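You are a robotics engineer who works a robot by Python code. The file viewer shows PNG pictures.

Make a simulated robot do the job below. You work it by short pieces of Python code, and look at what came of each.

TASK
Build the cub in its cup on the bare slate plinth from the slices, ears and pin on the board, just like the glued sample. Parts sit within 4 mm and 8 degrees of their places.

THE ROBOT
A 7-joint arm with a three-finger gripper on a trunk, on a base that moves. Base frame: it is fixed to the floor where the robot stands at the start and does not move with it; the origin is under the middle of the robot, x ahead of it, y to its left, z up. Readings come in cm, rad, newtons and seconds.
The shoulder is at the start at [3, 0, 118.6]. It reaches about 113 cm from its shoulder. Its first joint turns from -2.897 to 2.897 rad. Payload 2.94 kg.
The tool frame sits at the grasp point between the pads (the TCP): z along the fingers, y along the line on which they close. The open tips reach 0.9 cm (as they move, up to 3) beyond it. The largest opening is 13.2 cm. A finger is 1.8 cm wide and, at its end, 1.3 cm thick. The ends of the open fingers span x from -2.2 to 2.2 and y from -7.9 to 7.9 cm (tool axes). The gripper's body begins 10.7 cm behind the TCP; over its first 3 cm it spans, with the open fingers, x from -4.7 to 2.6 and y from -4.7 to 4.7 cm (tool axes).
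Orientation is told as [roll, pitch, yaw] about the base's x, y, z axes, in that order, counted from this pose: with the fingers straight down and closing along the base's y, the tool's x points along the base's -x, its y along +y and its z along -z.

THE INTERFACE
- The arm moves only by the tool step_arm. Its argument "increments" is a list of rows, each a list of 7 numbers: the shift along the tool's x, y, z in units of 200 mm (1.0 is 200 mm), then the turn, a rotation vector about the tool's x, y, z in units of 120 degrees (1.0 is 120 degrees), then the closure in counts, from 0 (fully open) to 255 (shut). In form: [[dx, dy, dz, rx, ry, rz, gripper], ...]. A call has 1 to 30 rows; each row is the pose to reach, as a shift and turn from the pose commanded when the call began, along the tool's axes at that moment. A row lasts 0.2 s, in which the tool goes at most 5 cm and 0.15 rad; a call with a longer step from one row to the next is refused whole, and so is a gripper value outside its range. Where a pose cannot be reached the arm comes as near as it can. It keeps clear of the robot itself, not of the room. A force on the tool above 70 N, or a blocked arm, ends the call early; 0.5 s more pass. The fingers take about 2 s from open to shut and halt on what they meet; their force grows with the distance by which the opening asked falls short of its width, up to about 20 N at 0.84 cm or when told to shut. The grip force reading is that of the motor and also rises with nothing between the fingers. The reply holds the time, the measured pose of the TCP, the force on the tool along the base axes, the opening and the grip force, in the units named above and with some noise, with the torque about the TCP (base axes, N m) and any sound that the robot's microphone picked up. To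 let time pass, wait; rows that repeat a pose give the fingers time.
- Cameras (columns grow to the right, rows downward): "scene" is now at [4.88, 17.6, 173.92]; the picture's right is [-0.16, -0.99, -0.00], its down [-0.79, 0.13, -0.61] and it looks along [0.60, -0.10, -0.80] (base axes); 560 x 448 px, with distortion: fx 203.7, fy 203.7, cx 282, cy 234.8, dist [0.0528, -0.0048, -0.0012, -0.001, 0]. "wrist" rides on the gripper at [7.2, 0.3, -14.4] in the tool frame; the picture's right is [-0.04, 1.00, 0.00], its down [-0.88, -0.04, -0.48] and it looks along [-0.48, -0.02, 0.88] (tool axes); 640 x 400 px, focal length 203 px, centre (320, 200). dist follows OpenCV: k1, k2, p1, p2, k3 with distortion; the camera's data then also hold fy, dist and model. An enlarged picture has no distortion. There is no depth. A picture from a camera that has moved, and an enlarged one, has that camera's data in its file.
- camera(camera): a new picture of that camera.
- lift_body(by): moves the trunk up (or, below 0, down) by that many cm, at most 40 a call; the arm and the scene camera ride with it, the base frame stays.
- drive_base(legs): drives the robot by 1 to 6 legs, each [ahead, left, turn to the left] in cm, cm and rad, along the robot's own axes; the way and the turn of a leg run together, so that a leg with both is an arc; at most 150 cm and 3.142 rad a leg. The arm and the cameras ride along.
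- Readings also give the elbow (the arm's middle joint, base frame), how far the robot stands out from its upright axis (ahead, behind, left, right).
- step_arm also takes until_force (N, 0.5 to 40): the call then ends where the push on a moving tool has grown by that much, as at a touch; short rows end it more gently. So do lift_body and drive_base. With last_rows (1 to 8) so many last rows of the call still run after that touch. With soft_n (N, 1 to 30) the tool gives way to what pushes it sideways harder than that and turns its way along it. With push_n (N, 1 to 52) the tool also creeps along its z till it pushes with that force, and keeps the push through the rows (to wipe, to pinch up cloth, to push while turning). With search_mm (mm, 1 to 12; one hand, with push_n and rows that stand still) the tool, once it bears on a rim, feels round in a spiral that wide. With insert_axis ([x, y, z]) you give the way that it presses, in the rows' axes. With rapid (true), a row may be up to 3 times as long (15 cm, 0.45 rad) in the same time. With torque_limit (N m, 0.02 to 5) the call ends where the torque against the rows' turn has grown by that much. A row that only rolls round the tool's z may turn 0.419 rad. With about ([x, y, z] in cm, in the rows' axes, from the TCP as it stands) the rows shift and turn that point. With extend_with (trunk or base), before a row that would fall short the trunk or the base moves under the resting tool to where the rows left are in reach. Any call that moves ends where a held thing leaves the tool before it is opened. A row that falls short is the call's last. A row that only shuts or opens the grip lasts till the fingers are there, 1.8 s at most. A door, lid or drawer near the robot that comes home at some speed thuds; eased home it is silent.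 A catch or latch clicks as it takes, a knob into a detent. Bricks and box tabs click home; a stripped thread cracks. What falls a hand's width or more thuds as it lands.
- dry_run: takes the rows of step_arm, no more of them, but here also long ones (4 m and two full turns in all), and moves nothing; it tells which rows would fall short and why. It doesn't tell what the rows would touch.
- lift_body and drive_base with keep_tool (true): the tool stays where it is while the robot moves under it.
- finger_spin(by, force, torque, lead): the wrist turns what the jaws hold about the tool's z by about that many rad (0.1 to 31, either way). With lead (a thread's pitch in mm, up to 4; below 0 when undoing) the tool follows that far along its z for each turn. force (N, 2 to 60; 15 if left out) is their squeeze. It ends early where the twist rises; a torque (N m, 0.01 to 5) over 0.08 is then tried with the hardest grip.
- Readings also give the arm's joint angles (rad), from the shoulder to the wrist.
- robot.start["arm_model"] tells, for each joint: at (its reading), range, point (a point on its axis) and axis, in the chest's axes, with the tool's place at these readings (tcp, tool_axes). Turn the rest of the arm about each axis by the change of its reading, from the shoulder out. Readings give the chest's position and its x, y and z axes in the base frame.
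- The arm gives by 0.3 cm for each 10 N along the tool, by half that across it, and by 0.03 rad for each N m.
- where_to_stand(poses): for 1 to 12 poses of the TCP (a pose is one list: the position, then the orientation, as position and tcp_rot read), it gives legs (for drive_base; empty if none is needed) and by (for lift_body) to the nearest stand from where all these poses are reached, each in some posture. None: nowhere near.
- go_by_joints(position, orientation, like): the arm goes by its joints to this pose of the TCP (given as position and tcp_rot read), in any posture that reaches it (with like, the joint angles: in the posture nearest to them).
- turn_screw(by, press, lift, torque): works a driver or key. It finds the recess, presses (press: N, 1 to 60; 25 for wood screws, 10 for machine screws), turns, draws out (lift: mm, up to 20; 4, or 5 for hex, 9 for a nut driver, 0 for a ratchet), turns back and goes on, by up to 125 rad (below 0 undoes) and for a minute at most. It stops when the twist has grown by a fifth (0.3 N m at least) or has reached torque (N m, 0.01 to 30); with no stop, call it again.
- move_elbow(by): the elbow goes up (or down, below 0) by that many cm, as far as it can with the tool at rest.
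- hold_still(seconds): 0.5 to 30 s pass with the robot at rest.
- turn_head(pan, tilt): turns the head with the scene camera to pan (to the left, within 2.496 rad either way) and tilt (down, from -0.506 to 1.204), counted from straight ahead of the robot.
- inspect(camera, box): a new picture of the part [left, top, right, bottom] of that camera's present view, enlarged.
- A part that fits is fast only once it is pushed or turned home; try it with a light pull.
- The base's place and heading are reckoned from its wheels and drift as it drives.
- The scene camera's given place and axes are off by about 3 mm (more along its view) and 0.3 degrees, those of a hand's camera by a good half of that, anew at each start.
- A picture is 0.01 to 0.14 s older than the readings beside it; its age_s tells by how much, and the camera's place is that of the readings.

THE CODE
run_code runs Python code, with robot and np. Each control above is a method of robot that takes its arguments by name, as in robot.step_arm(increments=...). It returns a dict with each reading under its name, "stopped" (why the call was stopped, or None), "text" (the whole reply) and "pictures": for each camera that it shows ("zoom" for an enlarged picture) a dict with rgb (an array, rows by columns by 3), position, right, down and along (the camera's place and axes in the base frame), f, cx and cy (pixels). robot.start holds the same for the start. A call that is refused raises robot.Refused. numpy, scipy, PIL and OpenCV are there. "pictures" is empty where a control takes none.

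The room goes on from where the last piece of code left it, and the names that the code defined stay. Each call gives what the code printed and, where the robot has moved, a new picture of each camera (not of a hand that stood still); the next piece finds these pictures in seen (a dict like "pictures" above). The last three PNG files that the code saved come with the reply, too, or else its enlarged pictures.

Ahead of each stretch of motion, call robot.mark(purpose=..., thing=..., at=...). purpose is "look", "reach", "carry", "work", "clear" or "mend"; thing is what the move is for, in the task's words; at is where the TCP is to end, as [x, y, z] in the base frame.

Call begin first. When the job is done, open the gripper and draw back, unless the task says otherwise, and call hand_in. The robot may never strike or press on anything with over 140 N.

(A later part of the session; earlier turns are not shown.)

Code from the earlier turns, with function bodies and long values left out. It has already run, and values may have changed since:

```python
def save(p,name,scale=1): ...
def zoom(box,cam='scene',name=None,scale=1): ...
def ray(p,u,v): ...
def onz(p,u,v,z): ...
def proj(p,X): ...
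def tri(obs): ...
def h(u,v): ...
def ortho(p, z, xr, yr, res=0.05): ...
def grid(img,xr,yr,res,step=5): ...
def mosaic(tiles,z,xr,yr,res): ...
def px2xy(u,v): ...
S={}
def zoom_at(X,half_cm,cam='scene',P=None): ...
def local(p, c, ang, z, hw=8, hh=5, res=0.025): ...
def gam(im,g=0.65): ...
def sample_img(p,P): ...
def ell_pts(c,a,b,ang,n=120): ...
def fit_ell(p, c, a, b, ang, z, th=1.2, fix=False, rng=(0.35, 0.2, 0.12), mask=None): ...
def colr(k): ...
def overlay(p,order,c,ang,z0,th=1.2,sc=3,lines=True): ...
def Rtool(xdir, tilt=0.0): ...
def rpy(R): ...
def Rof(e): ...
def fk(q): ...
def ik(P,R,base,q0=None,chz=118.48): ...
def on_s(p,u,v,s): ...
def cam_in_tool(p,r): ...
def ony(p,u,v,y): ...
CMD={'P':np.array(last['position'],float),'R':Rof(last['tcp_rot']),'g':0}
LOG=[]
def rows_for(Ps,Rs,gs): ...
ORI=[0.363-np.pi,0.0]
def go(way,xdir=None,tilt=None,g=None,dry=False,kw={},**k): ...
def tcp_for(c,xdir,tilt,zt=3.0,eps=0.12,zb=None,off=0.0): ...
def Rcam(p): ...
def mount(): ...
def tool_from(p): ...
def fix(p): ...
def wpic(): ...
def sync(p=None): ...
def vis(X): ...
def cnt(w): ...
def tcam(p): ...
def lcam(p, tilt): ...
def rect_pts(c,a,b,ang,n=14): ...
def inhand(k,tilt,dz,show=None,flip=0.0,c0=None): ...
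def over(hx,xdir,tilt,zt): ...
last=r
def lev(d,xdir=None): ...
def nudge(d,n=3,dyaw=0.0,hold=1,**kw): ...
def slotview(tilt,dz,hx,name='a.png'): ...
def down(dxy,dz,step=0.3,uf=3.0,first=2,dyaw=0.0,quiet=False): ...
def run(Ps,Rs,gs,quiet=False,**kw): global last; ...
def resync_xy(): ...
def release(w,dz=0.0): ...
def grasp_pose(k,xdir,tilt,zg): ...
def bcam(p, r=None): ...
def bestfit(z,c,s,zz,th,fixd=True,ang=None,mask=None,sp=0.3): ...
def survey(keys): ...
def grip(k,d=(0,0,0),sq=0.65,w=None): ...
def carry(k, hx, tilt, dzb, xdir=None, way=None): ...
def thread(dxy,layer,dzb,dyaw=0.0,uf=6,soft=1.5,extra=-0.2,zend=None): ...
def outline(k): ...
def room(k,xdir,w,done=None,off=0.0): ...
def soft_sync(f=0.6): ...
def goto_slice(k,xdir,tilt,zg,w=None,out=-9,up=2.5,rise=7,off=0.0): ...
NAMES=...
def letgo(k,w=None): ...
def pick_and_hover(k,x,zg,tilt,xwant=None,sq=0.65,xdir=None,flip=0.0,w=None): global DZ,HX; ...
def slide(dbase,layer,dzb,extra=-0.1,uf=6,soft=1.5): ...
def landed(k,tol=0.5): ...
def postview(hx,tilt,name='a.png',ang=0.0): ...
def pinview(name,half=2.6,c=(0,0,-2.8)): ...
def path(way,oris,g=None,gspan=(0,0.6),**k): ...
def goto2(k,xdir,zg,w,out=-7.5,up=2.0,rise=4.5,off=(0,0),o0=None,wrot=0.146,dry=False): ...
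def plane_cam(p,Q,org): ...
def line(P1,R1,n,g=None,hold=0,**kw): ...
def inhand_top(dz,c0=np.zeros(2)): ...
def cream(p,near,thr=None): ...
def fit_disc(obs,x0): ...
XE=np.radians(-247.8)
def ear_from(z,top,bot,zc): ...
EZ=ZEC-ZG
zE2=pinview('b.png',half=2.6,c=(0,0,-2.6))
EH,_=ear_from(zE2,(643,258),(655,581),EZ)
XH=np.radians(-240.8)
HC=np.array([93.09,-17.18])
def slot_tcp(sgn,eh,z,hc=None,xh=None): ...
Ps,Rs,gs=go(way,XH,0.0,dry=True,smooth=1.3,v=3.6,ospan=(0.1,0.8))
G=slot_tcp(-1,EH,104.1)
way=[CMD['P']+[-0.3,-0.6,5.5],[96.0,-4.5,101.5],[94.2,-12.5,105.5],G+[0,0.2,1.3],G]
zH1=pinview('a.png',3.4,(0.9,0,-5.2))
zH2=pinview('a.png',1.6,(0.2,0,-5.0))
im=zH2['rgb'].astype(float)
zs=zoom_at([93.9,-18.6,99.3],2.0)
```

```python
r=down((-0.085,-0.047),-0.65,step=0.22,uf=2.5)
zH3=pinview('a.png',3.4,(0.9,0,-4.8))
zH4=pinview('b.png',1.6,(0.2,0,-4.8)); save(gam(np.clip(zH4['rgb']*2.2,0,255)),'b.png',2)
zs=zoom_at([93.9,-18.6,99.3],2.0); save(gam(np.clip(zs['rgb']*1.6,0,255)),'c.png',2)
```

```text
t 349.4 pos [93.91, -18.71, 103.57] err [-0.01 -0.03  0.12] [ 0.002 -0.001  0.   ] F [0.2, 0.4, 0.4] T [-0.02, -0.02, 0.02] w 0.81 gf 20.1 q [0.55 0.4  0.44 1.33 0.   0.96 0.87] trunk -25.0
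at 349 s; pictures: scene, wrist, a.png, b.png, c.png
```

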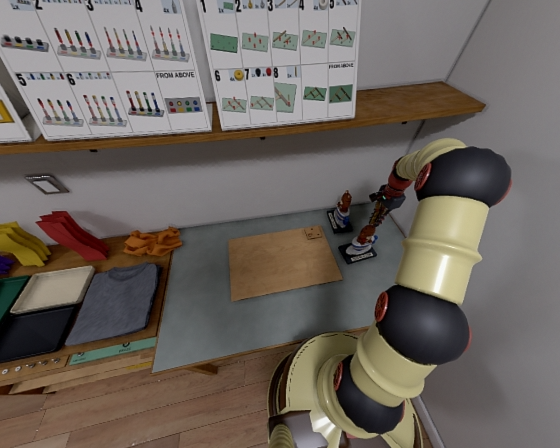

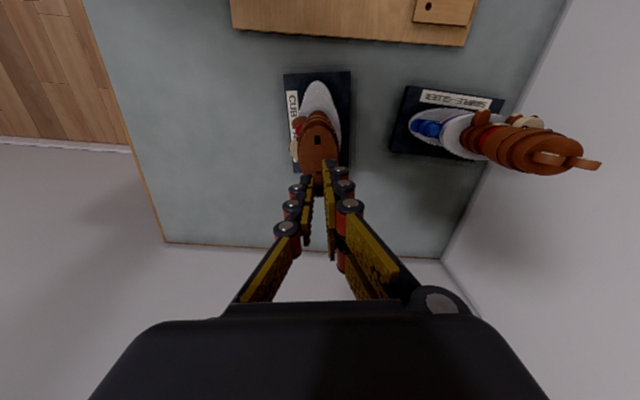

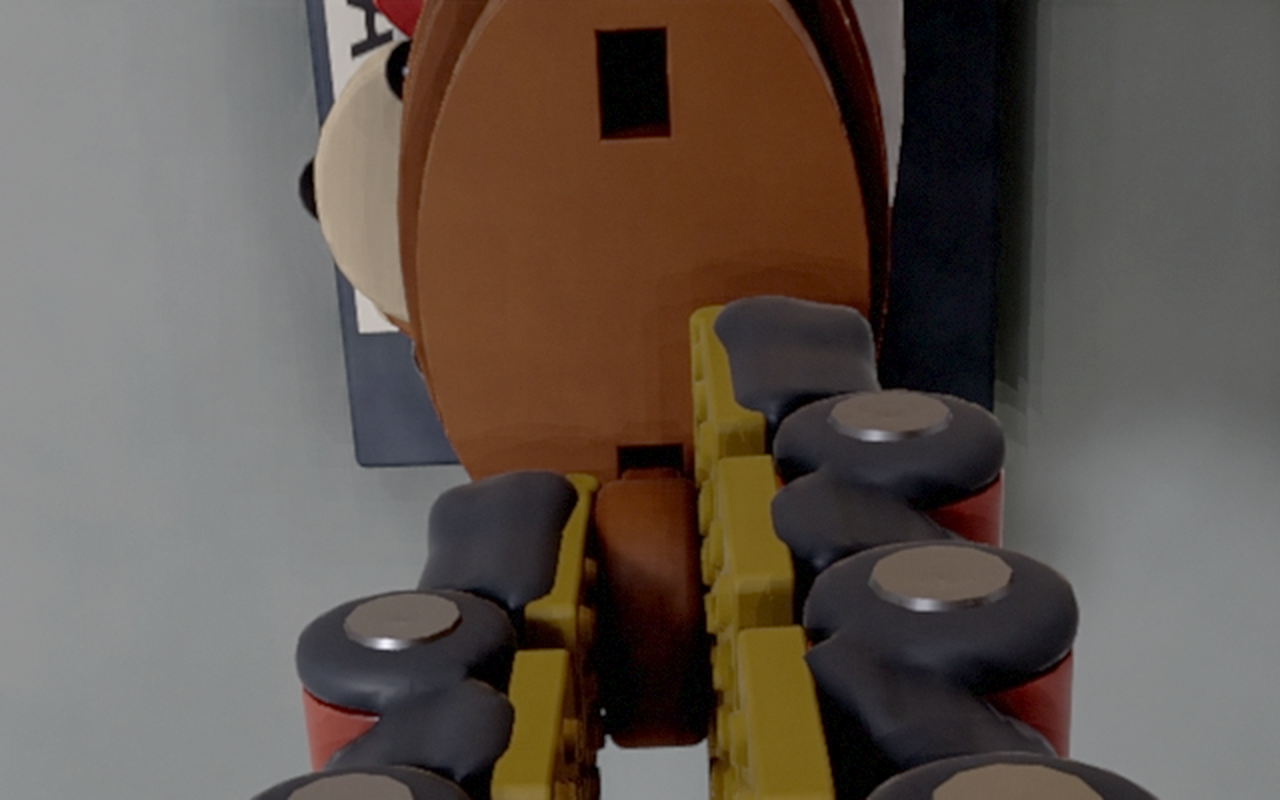

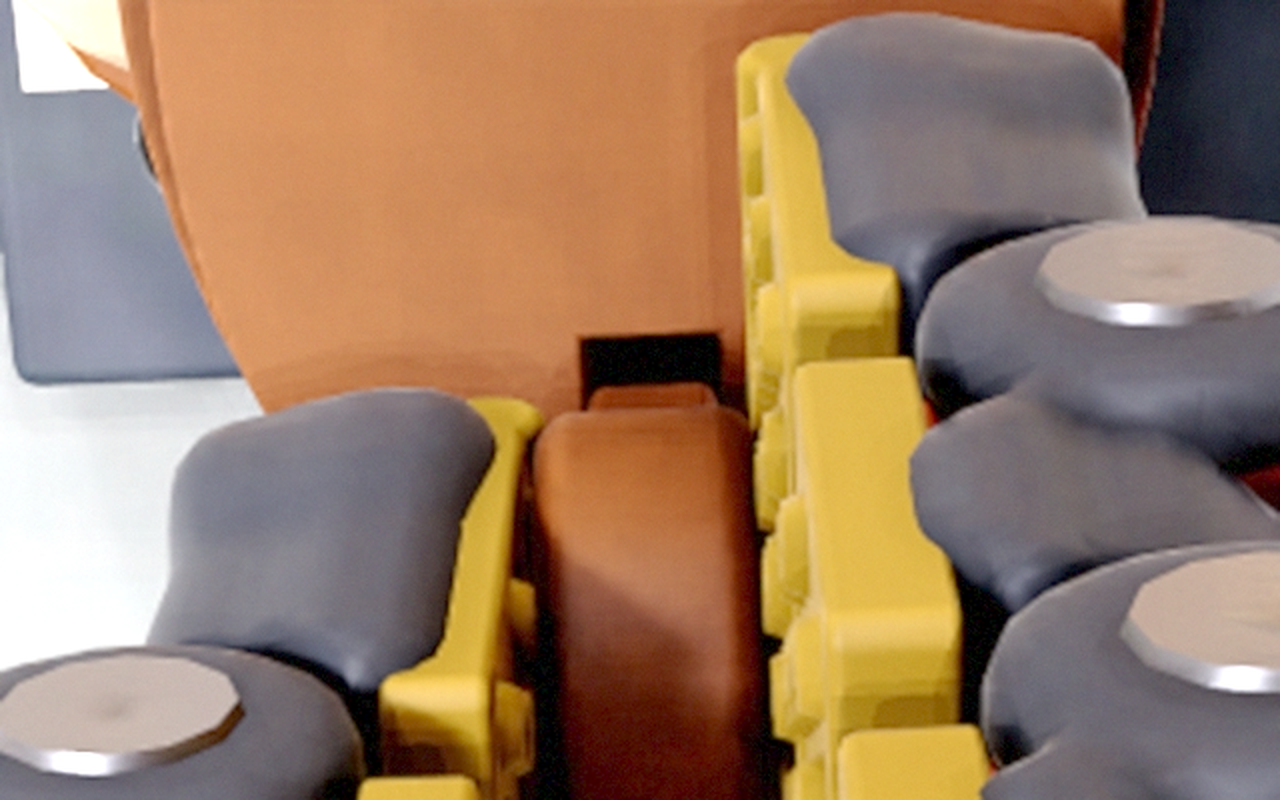

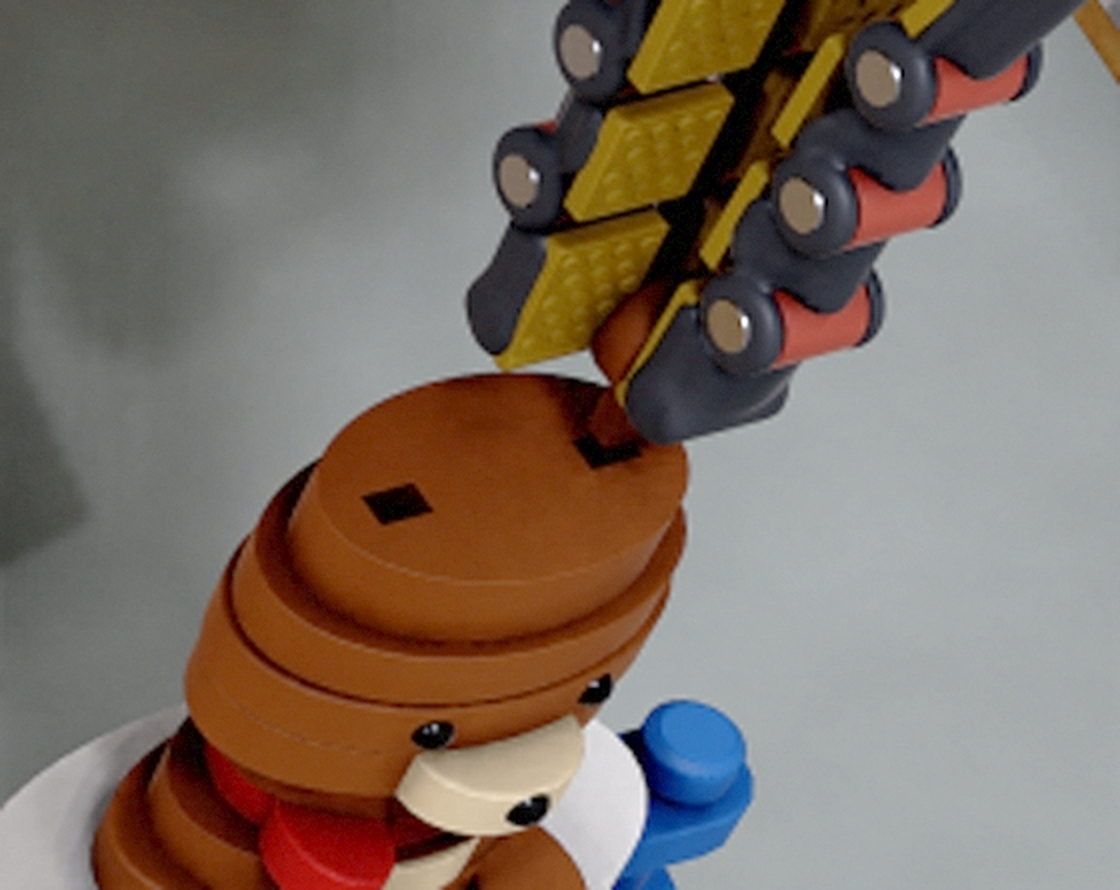

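```python
def slots(z,Lp,Rp,dzs):
    for dz in dzs:
        L=np.array([onz(z,*h(*p),dz) for p in Lp]); Rr=np.array([onz(z,*h(*p),dz) for p in Rp])
        print(dz,'L c',L.mean(0).round(3),'size',np.linalg.norm(L[0]-L[3]).round(3),np.linalg.norm(L[0]-L[1]).round(3),'R edge',Rr.mean(0).round(3),np.linalg.norm(Rr[0]-Rr[1]).round(3),'spacing',np.linalg.norm(L[:2].mean(0)-Rr.mean(0)).round(3))
slots(zH3,[(595,29.5),(666,28),(671,137),(600,139)],[(617,446),(683,444)],(-5.1,-5.2,-5.3))
for dz in (-5.1,-5.2,-5.3): print(dz,onz(zH4,*h(650,335),dz).round(3))
for dz in (-4.7,-4.8,-4.9): print('peg',dz,onz(zH4,*h(651,384),dz).round(3),onz(zH4,*h(590,400),dz).round(3),onz(zH4,*h(716,398),dz).round(3))
```

```text
-5.1 L c [ 3.455 -0.041 -5.1  ] size 0.869 0.568 R edge [ 0.369 -0.036 -5.1  ] 0.575 spacing 3.519
-5.2 L c [ 3.434 -0.039 -5.2  ] size 0.873 0.571 R edge [ 0.332 -0.034 -5.2  ] 0.578 spacing 3.538
-5.3 L c [ 3.413 -0.036 -5.3  ] size 0.878 0.574 R edge [ 0.295 -0.032 -5.3  ] 0.581 spacing 3.556
-5.1 [ 0.365 -0.042 -5.1  ]
-5.2 [ 0.328 -0.04  -5.2  ]
-5.3 [ 0.291 -0.038 -5.3  ]
peg -4.7 [ 0.307 -0.046 -4.7  ] [ 0.25  0.2  -4.7 ] [ 0.236 -0.301 -4.7  ]
peg -4.8 [ 0.269 -0.043 -4.8  ] [ 0.211  0.204 -4.8  ] [ 0.198 -0.301 -4.8  ]
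peg -4.9 [ 0.231 -0.041 -4.9  ] [ 0.173  0.207 -4.9  ] [ 0.16 -0.3  -4.9 ]
at 349 s; pictures: none, as the robot has not moved
```

```python
r=down((0.04,0.005),-1.55,step=0.16,uf=2.5,first=1)
zH5=pinview('a.png',3.4,(0.9,0,-3.6))
zs=zoom_at([93.9,-18.6,99.3],2.0); save(gam(np.clip(zs['rgb']*1.6,0,255)),'c.png',2)
```

```text
STOPPED: stopped in row 10: the force on the tool changed by as much as was asked; the commanded pose now lies on the row's line, as far along as the tool got
t 352.2 pos [94.01, -18.67, 102.11] err [ 0.11 -0.03  0.  ] [ 0.002 -0.001  0.   ] F [-1.0, 0.3, -0.3] T [0.0, 0.04, 0.0] w 0.81 gf 20.3 q [0.55 0.42 0.45 1.33 0.   0.94 0.87] trunk -25.0
at 352 s; pictures: scene, wrist, a.png, c.png
```

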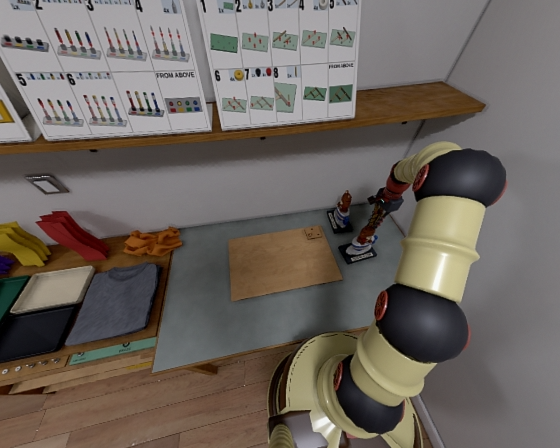

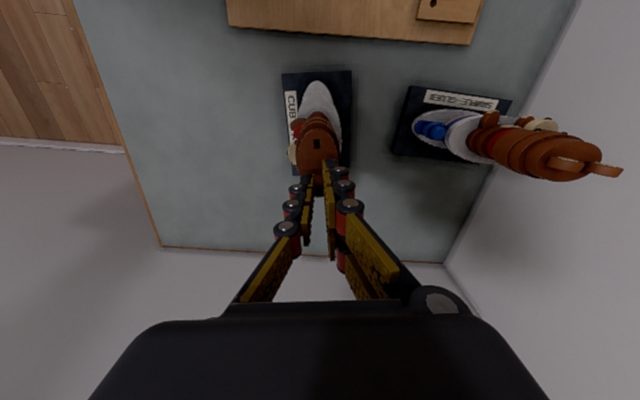

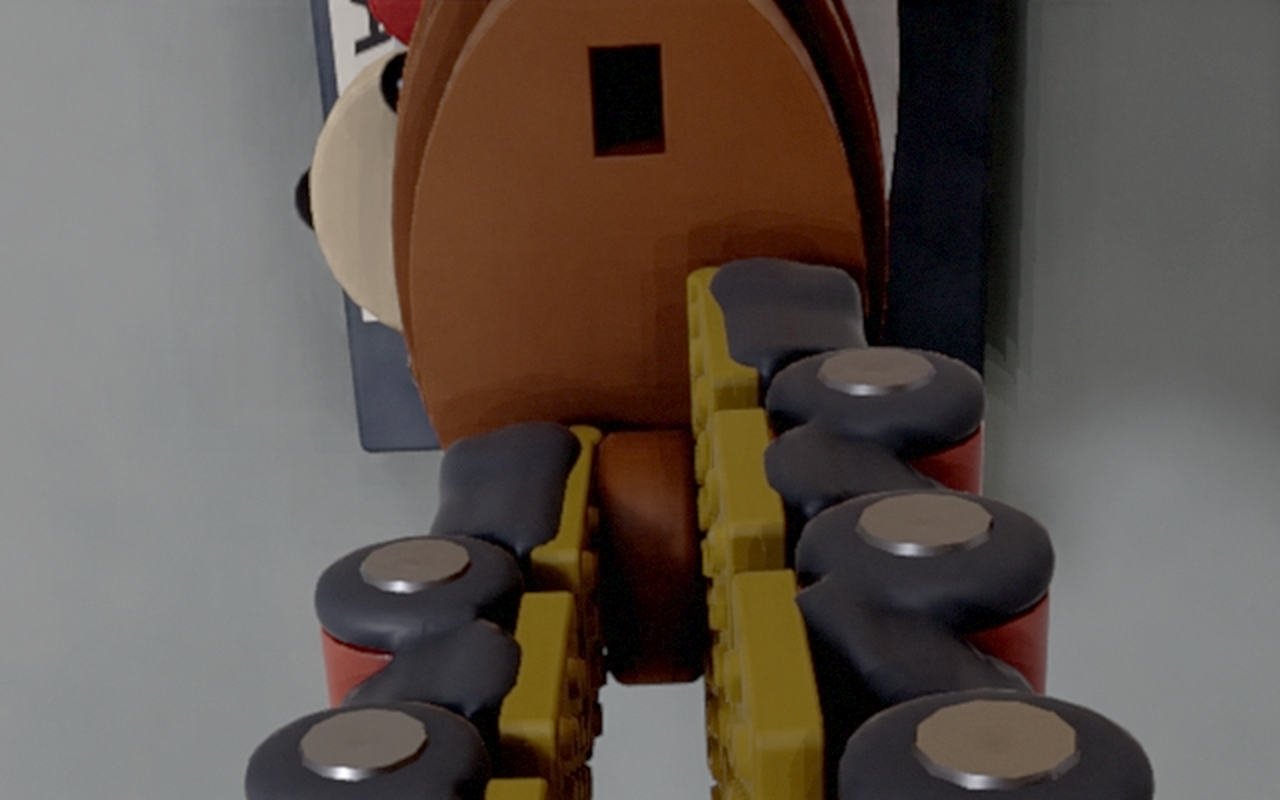

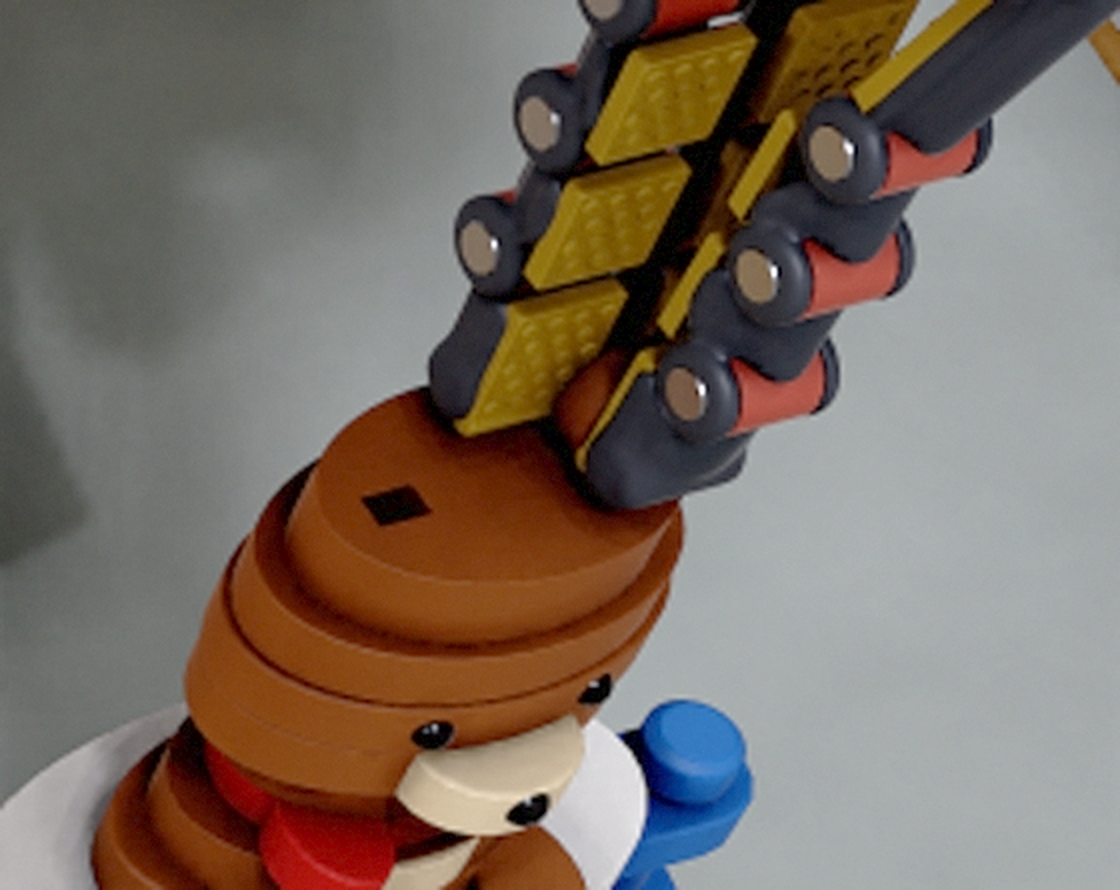

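```python
SEAT_R=dict(CMD),dict((k,v) for k,v in last.items() if k!='pictures')
r=letgo('earR',2.8)
zR0=pinview('a.png',3.4,(0.9,0,-3.6))
c=S['earL']['c']; G=np.array([c[0],c[1],83.25])+lev([0,0.07,0],XE)
P0=CMD['P'].copy()
way=[P0+[0,0,3.1],[94.2,-11.5,105.0],[97.2,6.6,90.0],G+[0,0,3.2],G]
Ps,Rs,gs=path(np.array(way),(tuple(ORI),(XE,0.0)),None,smooth=0.9,v=3.8,ospan=(0.25,0.8))
print(np.round(Ps,1)); print(robot.dry_run(increments=rows_for(Ps,Rs,gs))['text'])
zs=zoom_at([93.9,-18.6,99.3],2.0); save(gam(np.clip(zs['rgb']*1.6,0,255)),'c.png',2)
```

```text
t 352.9 pos [94.0, -18.64, 102.12] err [0.1  0.   0.01] [ 0.004 -0.     0.   ] F [0.2, -0.8, -0.3] T [-0.03, 0.01, 0.02] w 2.84 gf 0.1 q [0.55 0.42 0.45 1.33 0.   0.94 0.87] trunk -25.0
   ['mean force: [-0.18, -0.1, 0.34]']
[[ 94.  -18.6 103. ]
 [ 94.  -17.5 105.1]
 [ 94.1 -13.8 105.1]
 [ 94.4 -10.3 104. ]
 [ 94.9  -7.5 101.7]
 [ 95.3  -4.7  99.3]
 [ 95.8  -1.9  97. ]
 [ 96.3   1.   94.7]
 [ 96.7   3.8  92.3]
 [ 97.2   6.5  89.9]
 [ 97.5   8.6  86.9]
 [ 97.6   9.   84.2]
 [ 97.6   9.   83.2]]
every row is in reach
at 353 s; pictures: scene, wrist, a.png, c.png
```

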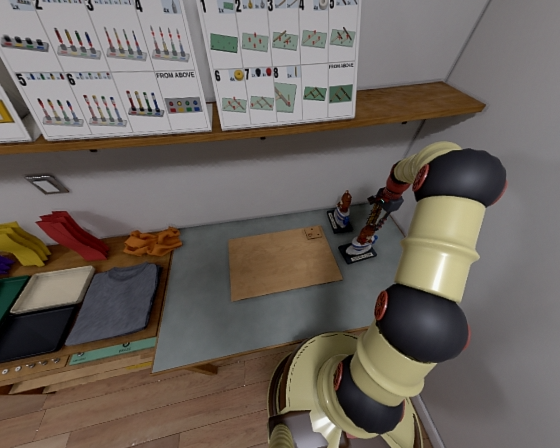

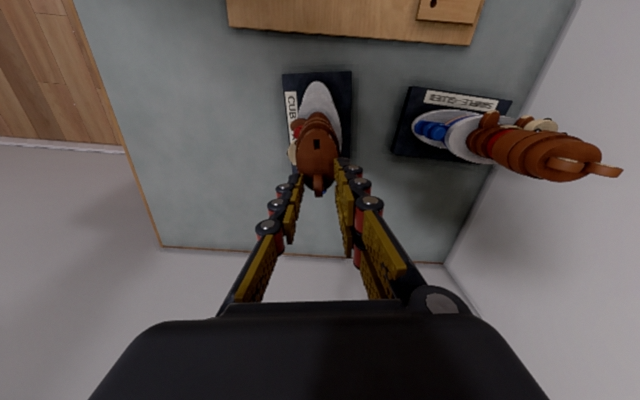

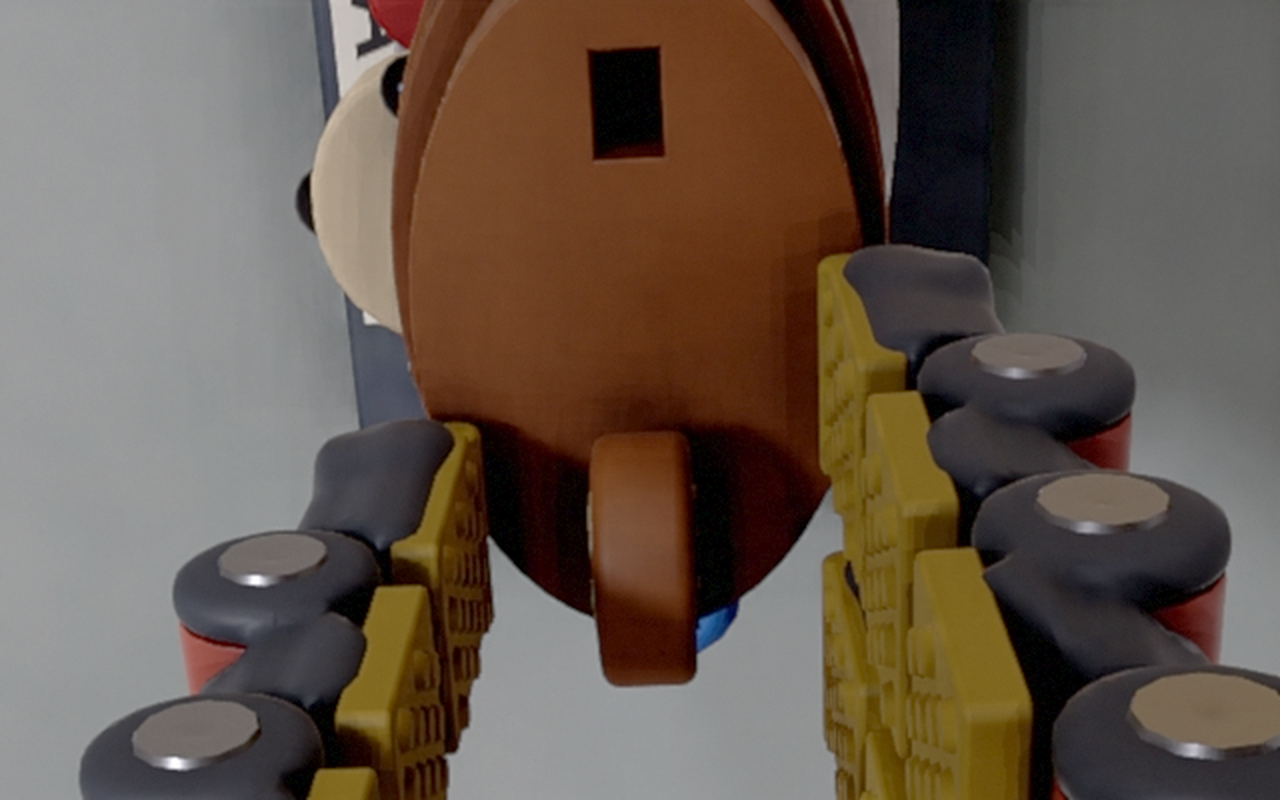

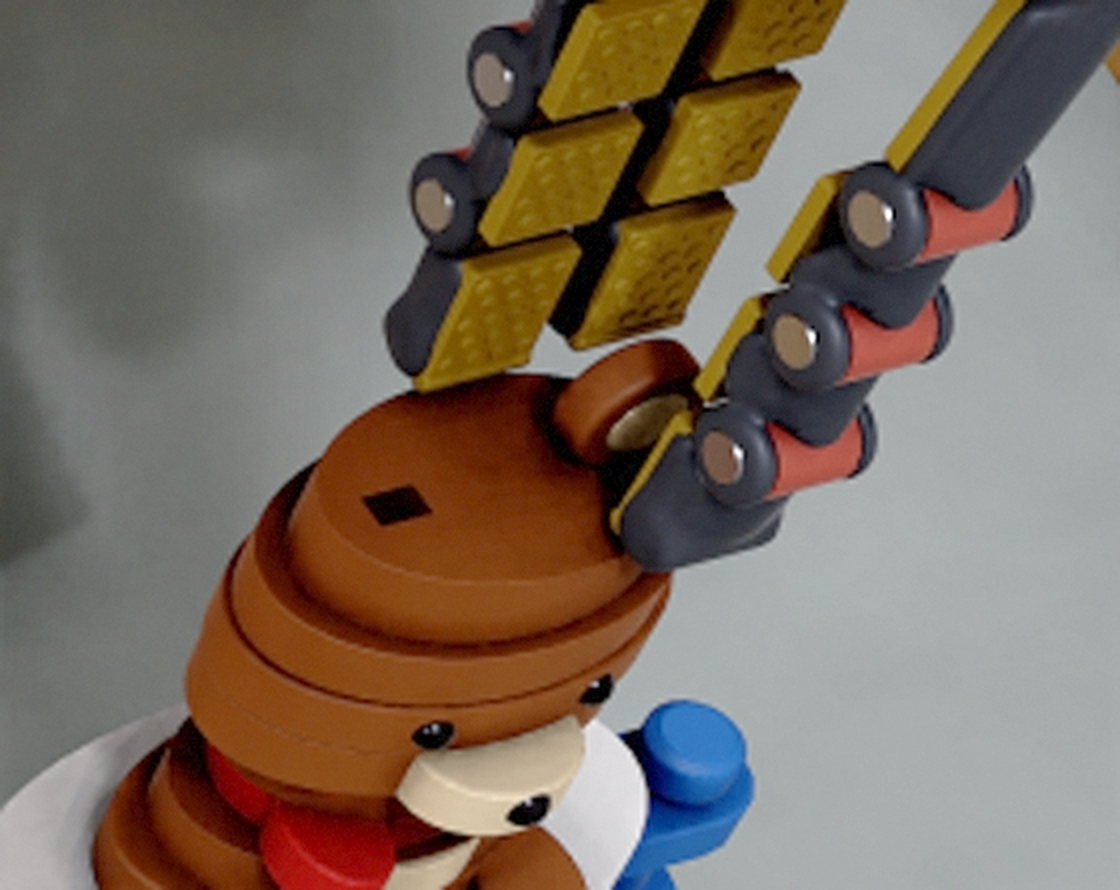

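```python
robot.mark(purpose='reach',thing=NAMES['earL'],at=G.round(1).tolist())
way=[P0+[0,0,3.2],[94.2,-11.5,105.0],[97.3,7.0,90.0],G+[0,0,3.4],G]
r=go(way,XE,0.0,smooth=0.8,v=3.2,ospan=(0.25,0.8))
zL0=pinview('a.png',2.6,(0,0,-2.6))
```

```text
t 357.0 pos [97.51, 9.11, 83.36] err [-0.06  0.08  0.11] [ 0.001 -0.003  0.003] F [0.2, -1.0, -1.5] T [-0.01, -0.01, 0.01] w 2.84 gf 0.0 q [0.13 0.74 0.5  1.14 0.   0.74 1.41] trunk -25.0
at 357 s; pictures: scene, wrist, a.png
```

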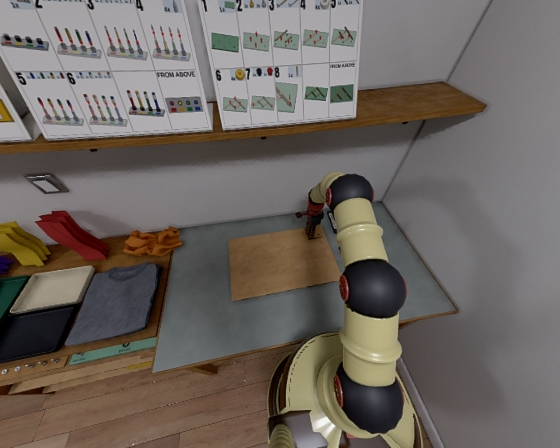

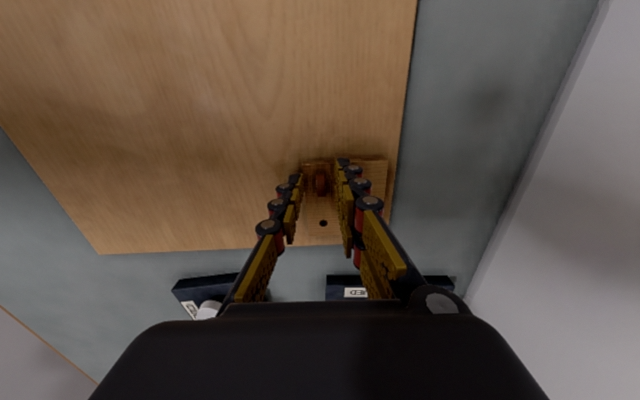

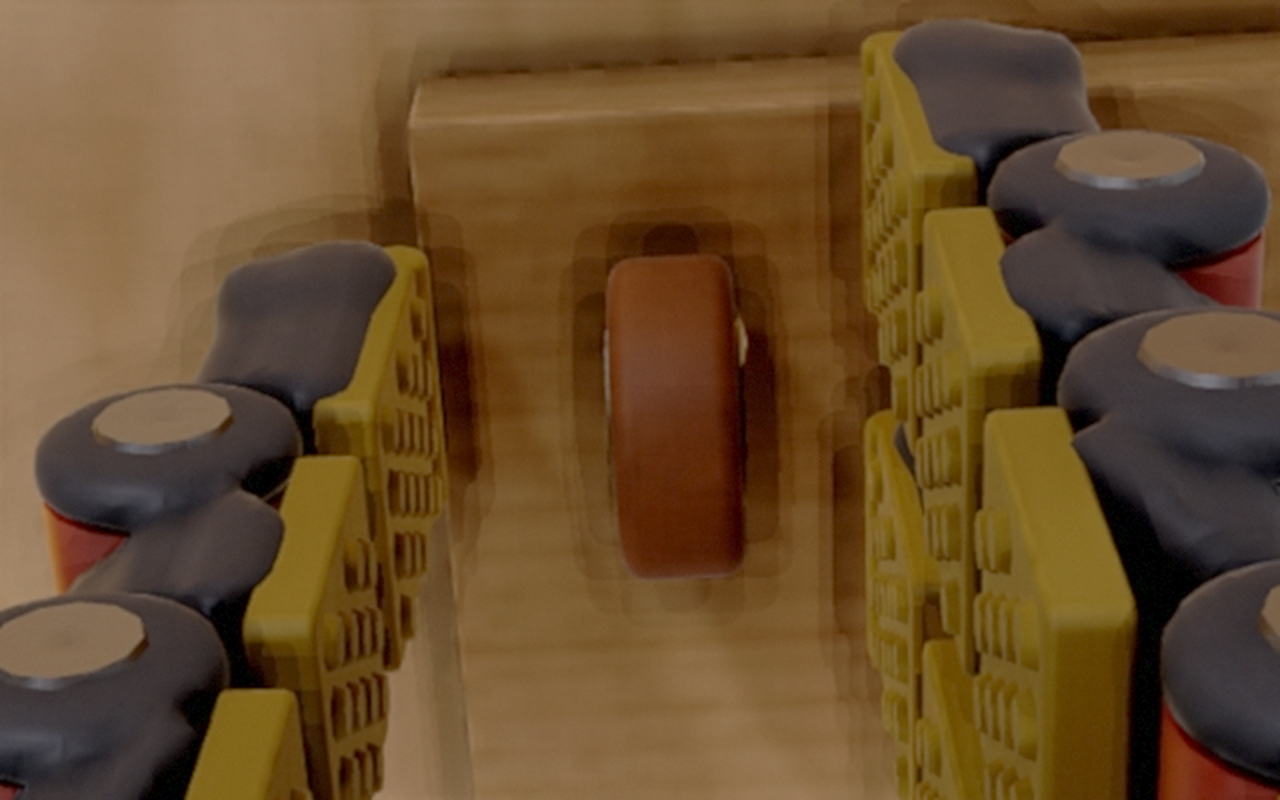

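```python
e,rad=ear_from(zL0,(669,255),(686,578),80.63-83.36); print(e,rad)
a=onz(zL0,*h(669,262),-3.1); b=onz(zL0,*h(686,570),-2.3); print(a,b,np.degrees(np.arctan2(a[1]-b[1],a[0]-b[0])))
for c_,r_ in LOG[-12:]: print(r_['time'],c_['P'].round(2),c_['g'],r_['position'],r_['gripper_width'],r_['grip_force'],r_['wrist_force'])
```

```text
[-0.15479508 -0.23912439 -2.73      ] 1.0549592798781966
[ 0.78471702 -0.22330375 -3.1       ] [-1.06101691 -0.25607987 -2.3       ] 1.017338387478079
331.3 [77.47 -4.63 81.75] 200.0 [77.39, -4.77, 81.99] 3.78 19.2 [0.1, -0.6, 0.8]
334.8 [ 93.07 -17.2  102.14] 200.0 [92.94, -17.31, 102.57] 3.78 19.6 [0.6, -0.3, -0.5]
337.0 [ 93.17 -17.19 100.91] 200.0 [93.06, -17.29, 100.91] 3.78 19.3 [-0.8, 0.5, 0.0]
338.5 [ 93.17 -17.19 100.91] 158.0 [93.02, -17.27, 100.93] 5.04 0.1 [-0.1, 0.2, 1.0]
341.8 [99.6   4.39 83.1 ] 201.0 [99.56, 4.38, 83.21] 2.84 0.2 [-0.1, -0.2, -0.3]
343.2 [99.55  4.52 83.02] 252.0 [99.55, 4.46, 83.29] 0.81 20.4 [-0.5, -0.4, -0.2]
344.5 [99.55  4.52 86.02] 252.0 [99.6, 4.5, 86.03] 0.81 19.7 [-0.1, 0.9, -0.2]
348.4 [ 93.84 -18.63 104.1 ] 252.0 [93.9, -18.68, 104.25] 0.81 19.8 [0.5, 0.6, 0.1]
349.4 [ 93.92 -18.68 103.45] 252.0 [93.91, -18.71, 103.57] 0.81 20.1 [0.2, 0.4, 0.4]
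352.2 [ 93.9  -18.64 102.11] 252.0 [94.01, -18.67, 102.11] 0.81 20.3 [-1.0, 0.3, -0.3]
352.9 [ 93.9  -18.64 102.11] 201.0 [94.0, -18.64, 102.12] 2.84 0.1 [0.2, -0.8, -0.3]
357.0 [97.57  9.03 83.25] 201.0 [97.51, 9.11, 83.36] 2.84 0.0 [0.2, -1.0, -1.5]
at 357 s; pictures: none, as the robot has not moved
```

```python
P1=CMD['P']+lev([-0.08,-0.19,-0.1]); gC=cnt(0.15)
r=run([P1,P1,P1],[CMD['R']]*3,[CMD['g'],gC,gC])
zL1=pinview('a.png',2.6,(0,0,-2.6))
```

```text
t 358.5 pos [97.62, 9.08, 83.18] err [-0.16  0.06  0.03] [ 0.    -0.001  0.003] F [-0.2, -0.8, 0.7] T [-0.01, -0.05, 0.01] w 0.8 gf 19.7 q [0.13 0.76 0.5  1.13 0.   0.74 1.41] trunk -25.0
   ['mean force: [0.16, -0.26, -0.12]']
at 359 s; pictures: scene, wrist, a.png
```

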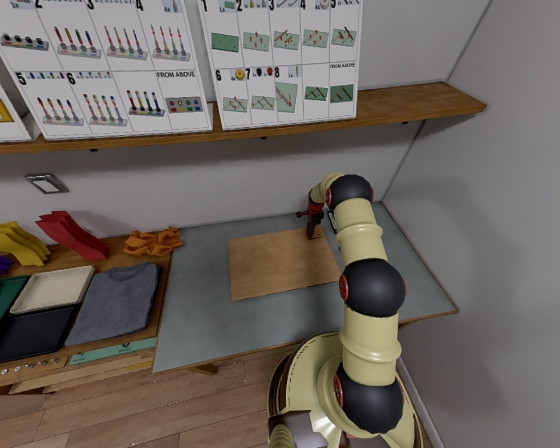

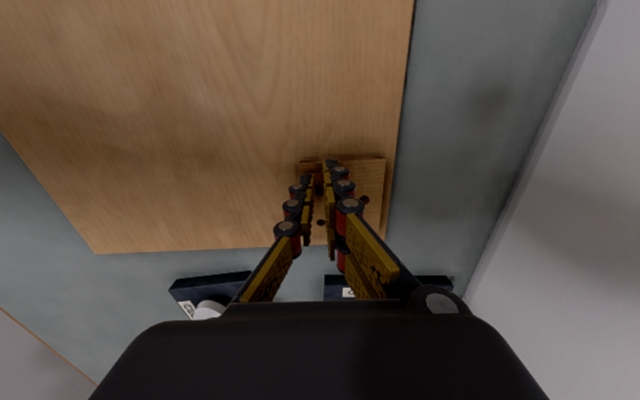

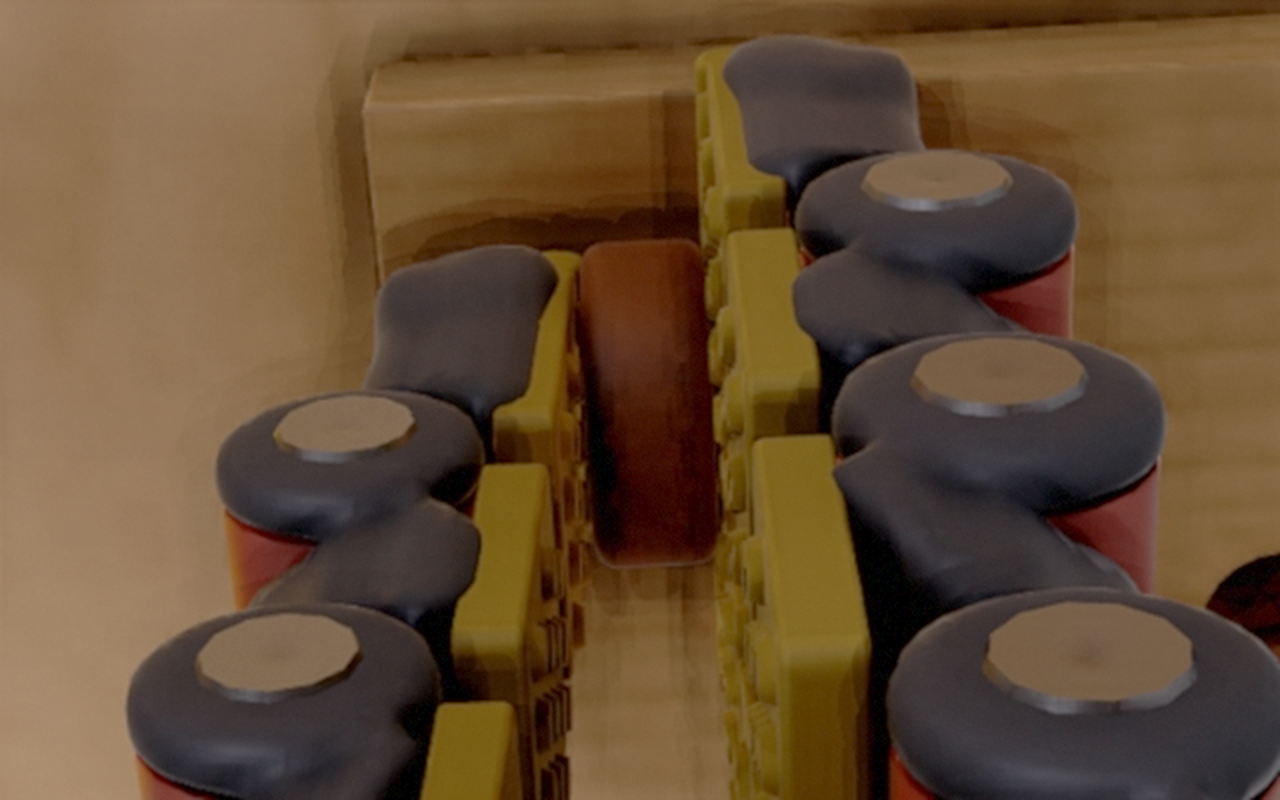

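```python
EZL=-2.57
EHL,rad=ear_from(zL1,(641,238),(657,566),EZL); print(EHL,rad)
Lc=np.array([onz(zR0,*h(*p),-3.70) for p in [(587,49),(660,46),(664,156),(593,159)]]).mean(0); print(Lc)
SLOTL=np.array([94.0,-18.65,102.12])+lev(Lc,XH); print(SLOTL)
G=np.array([SLOTL[0],SLOTL[1],103.85])-lev([EHL[0],EHL[1],0],XH)+[-0.05,0.04,0]; print(G)
robot.mark(purpose='carry',thing=NAMES['earL'],at=[round(G[0],1),round(G[1],1),102.0])
P0=CMD['P'].copy()
way=[P0+[0,0,4.5],P0+[-0.6,-1.5,9.0],[94.6,-3.0,102.0],[92.8,-11.0,105.3],G+[0,0.2,1.3],G]
Ps,Rs,gs=go(way,XH,0.0,dry=True,smooth=1.0,v=3.0,ospan=(0.2,0.8)); print(np.round(Ps,1))
```

```text
[ 0.02753911 -0.06117608 -2.57      ] 1.057733360162293
[ 3.39426408  0.00582395 -3.7       ]
[ 92.33899163 -15.68991322  98.42      ]
[ 92.24902491 -15.70379806 103.85      ]
15 rows
every row is in reach
[[ 97.8   9.   83.9]
 [ 97.8   9.   86.1]
 [ 97.6   8.6  88.9]
 [ 97.2   7.6  91.7]
 [ 96.7   5.7  93.8]
 [ 96.2   3.6  95.8]
 [ 95.7   1.5  97.8]
 [ 95.2  -0.6  99.7]
 [ 94.7  -2.7 101.6]
 [ 94.1  -5.2 102.9]
 [ 93.5  -7.9 104. ]
 [ 92.9 -10.6 105. ]
 [ 92.5 -13.4 105.2]
 [ 92.3 -15.4 104.5]
 [ 92.2 -15.7 103.8]]
at 359 s; pictures: scene, wrist
```

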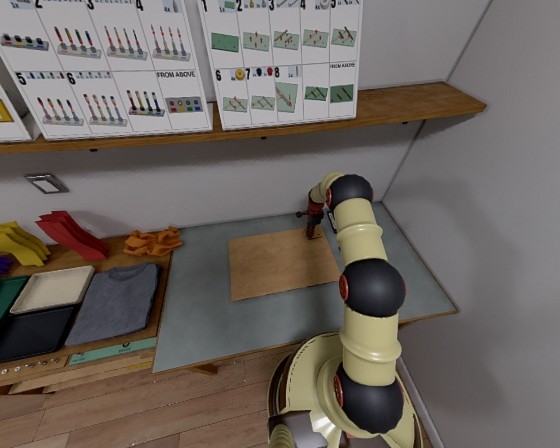

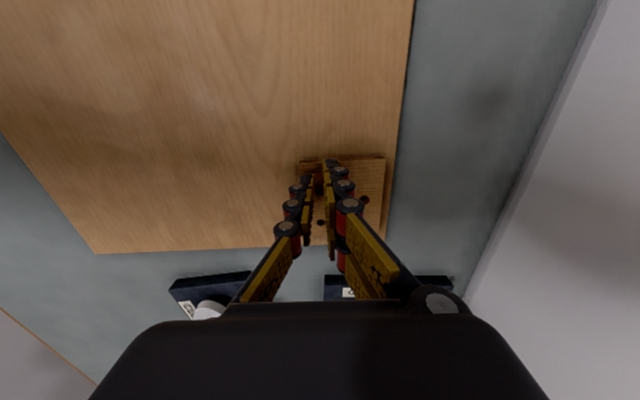

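```python
Pb=P0+[-0.09,0.04,0]
way=[Pb+[0,0,0.5],Pb+[0,0,4.5],Pb+[-0.6,-1.5,9.0],[94.6,-3.0,102.0],[92.8,-11.0,105.3],G+[0,0.2,1.3],G]
Ps,Rs,gs=path(np.array(way),(tuple(ORI),(XH,0.0)),None,smooth=1.0,v=3.0,ospan=(0.2,0.8))
Ps=[Pb+[0,0,0.3],Pb+[0,0,0.8],Pb+[0,0,1.6]]+Ps[1:]; Rs=[CMD['R']]*3+Rs[1:]; gs=[CMD['g']]*len(Ps)
r=run(Ps,Rs,gs); ORI[:]=[XH,0.0]
zK1=pinview('a.png',2.6,(0.0,0,-4.6)); save(gam(np.clip(zK1['rgb']*1.7,0,255)),'a.png',2)
zs=zoom_at([92.8,-16.6,99.3],2.0); save(gam(np.clip(zs['rgb']*1.6,0,255)),'c.png',2)
```

```text
t 363.2 pos [92.24, -15.96, 103.73] err [-0.01 -0.26 -0.12] [-0.002  0.002 -0.001] F [-0.2, -0.4, -0.3] T [-0.04, -0.03, -0.01] w 0.8 gf 19.7 q [0.51 0.35 0.46 1.39 0.   0.94 0.92] trunk -25.0
at 363 s; pictures: scene, wrist, a.png, c.png
```

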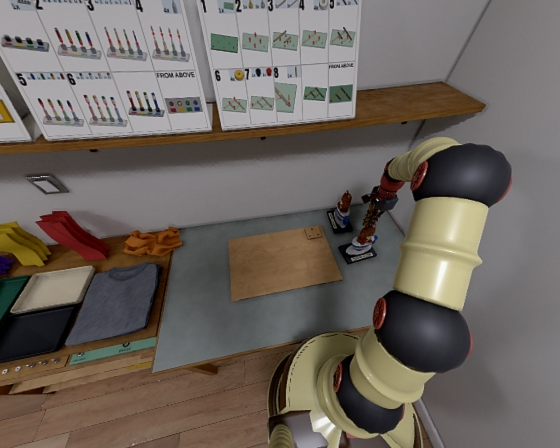

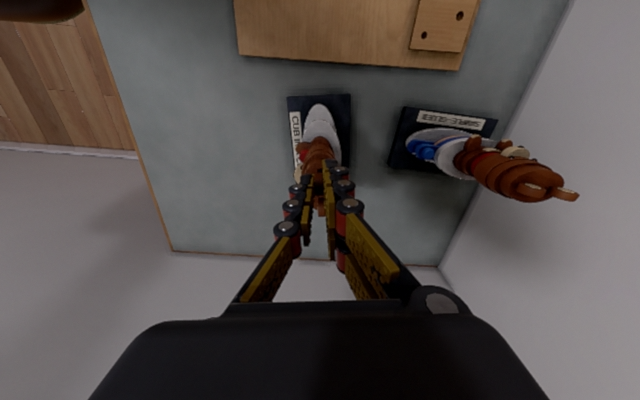

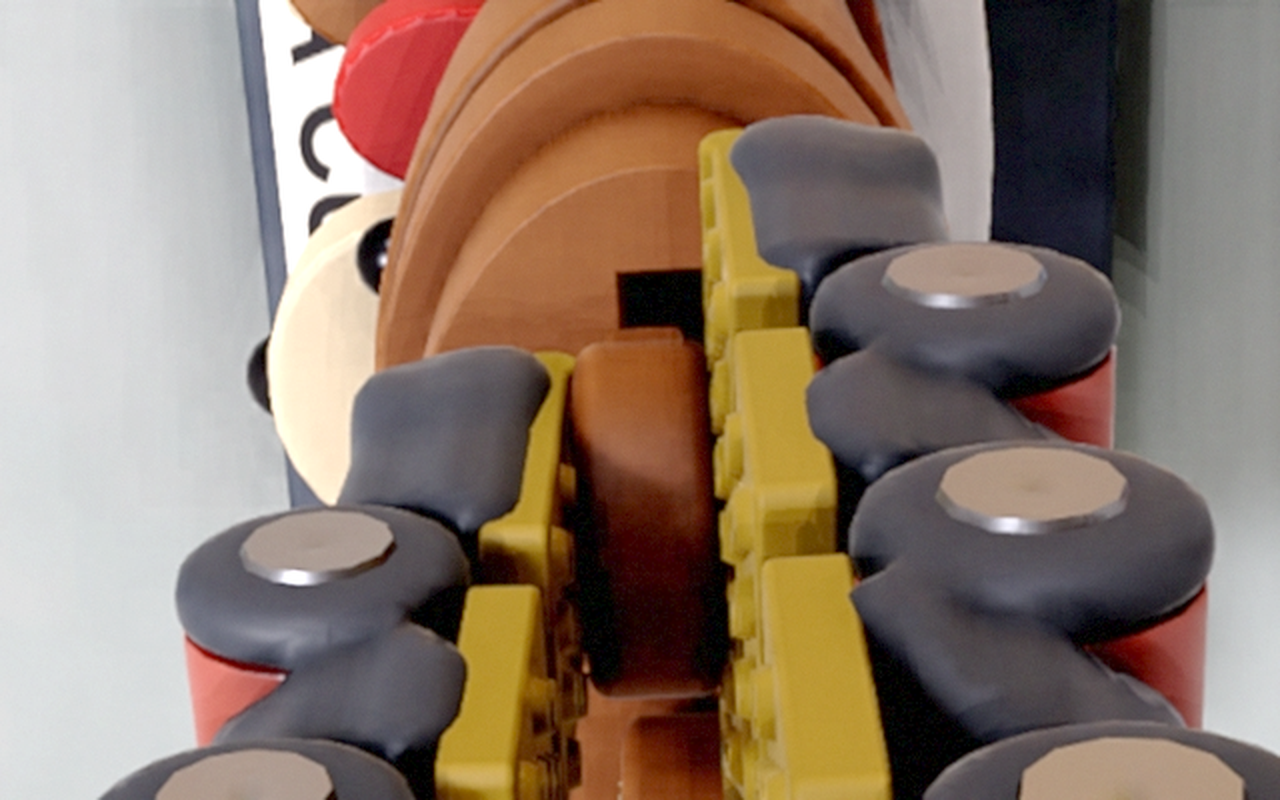

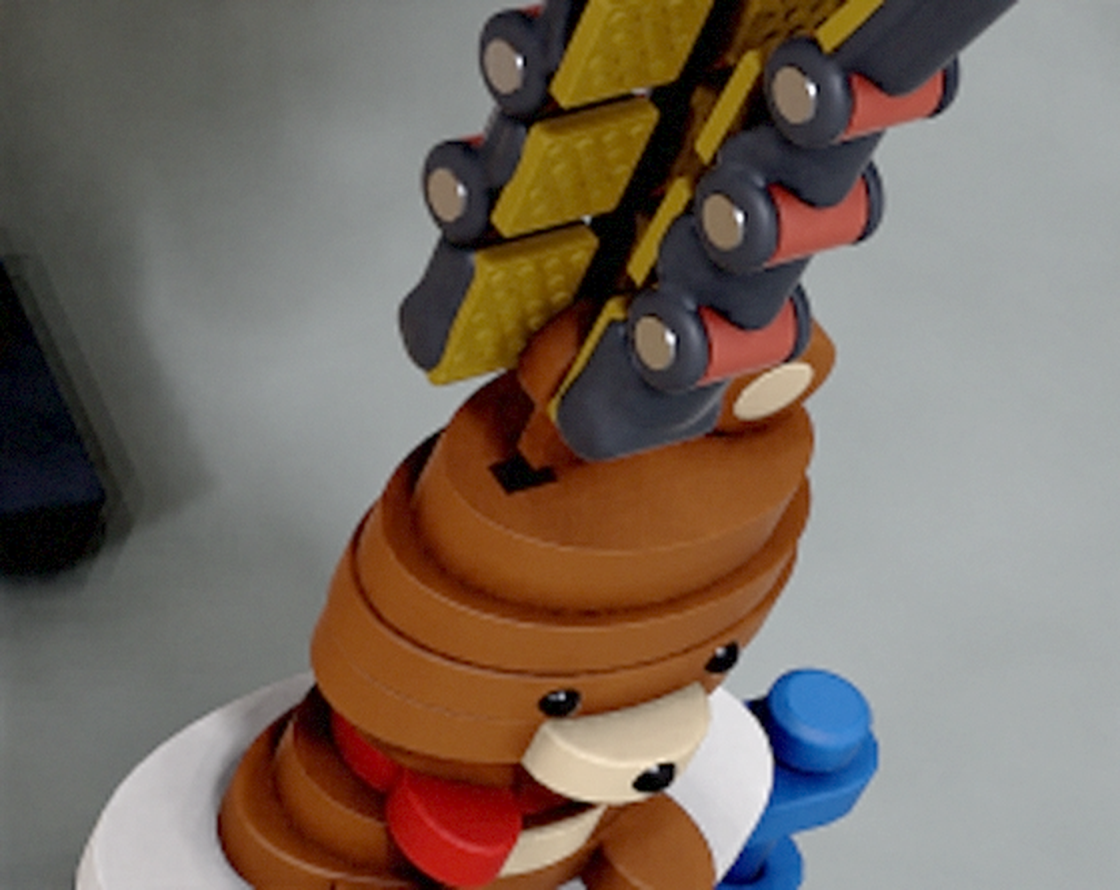

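```python
for dz in (-5.2,-5.3,-5.4):
    cnr=onz(zK1,*h(617,272),dz); print(dz,cnr.round(3),'centre',(cnr+[-0.4375,-0.2875,0]).round(3), onz(zK1,*h(700,269),dz).round(3))
for dz in (-4.7,-4.8): print('peg',dz,onz(zK1,*h(646,327),dz).round(3))
print(ear_from(zK1,(641,340),(658,695),EZL))
```

```text
-5.2 [ 0.626  0.138 -5.2  ] centre [ 0.189 -0.149 -5.2  ] [ 0.623 -0.406 -5.2  ]
-5.3 [ 0.591  0.141 -5.3  ] centre [ 0.153 -0.146 -5.3  ] [ 0.588 -0.406 -5.3  ]
-5.4 [ 0.555  0.144 -5.4  ] centre [ 0.118 -0.143 -5.4  ] [ 0.553 -0.406 -5.4  ]
peg -4.7 [ 0.424 -0.046 -4.7  ]
peg -4.8 [ 0.387 -0.043 -4.8  ]
(array([ 0.02720908, -0.05939129, -2.57      ]), np.float64(1.0443745768151798))
at 363 s; pictures: none, as the robot has not moved
```

```python
r=down((0.115,-0.09),-0.27,step=0.09,uf=2.5)
zK2=pinview('a.png',1.6,(0.3,0,-4.8)); save(gam(np.clip(zK2['rgb']*2.0,0,255)),'a.png',2)
zs=zoom_at([92.8,-16.6,99.3],2.0); save(gam(np.clip(zs['rgb']*1.6,0,255)),'c.png',2)
```

```text
t 364.3 pos [92.36, -15.78, 103.59] err [ 0.09 -0.22  0.01] [-0.002  0.002 -0.001] F [1.1, 0.4, -0.8] T [-0.01, 0.03, 0.02] w 0.8 gf 20.3 q [0.5  0.35 0.47 1.39 0.   0.93 0.92] trunk -25.0
at 364 s; pictures: scene, wrist, a.png, c.png
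```

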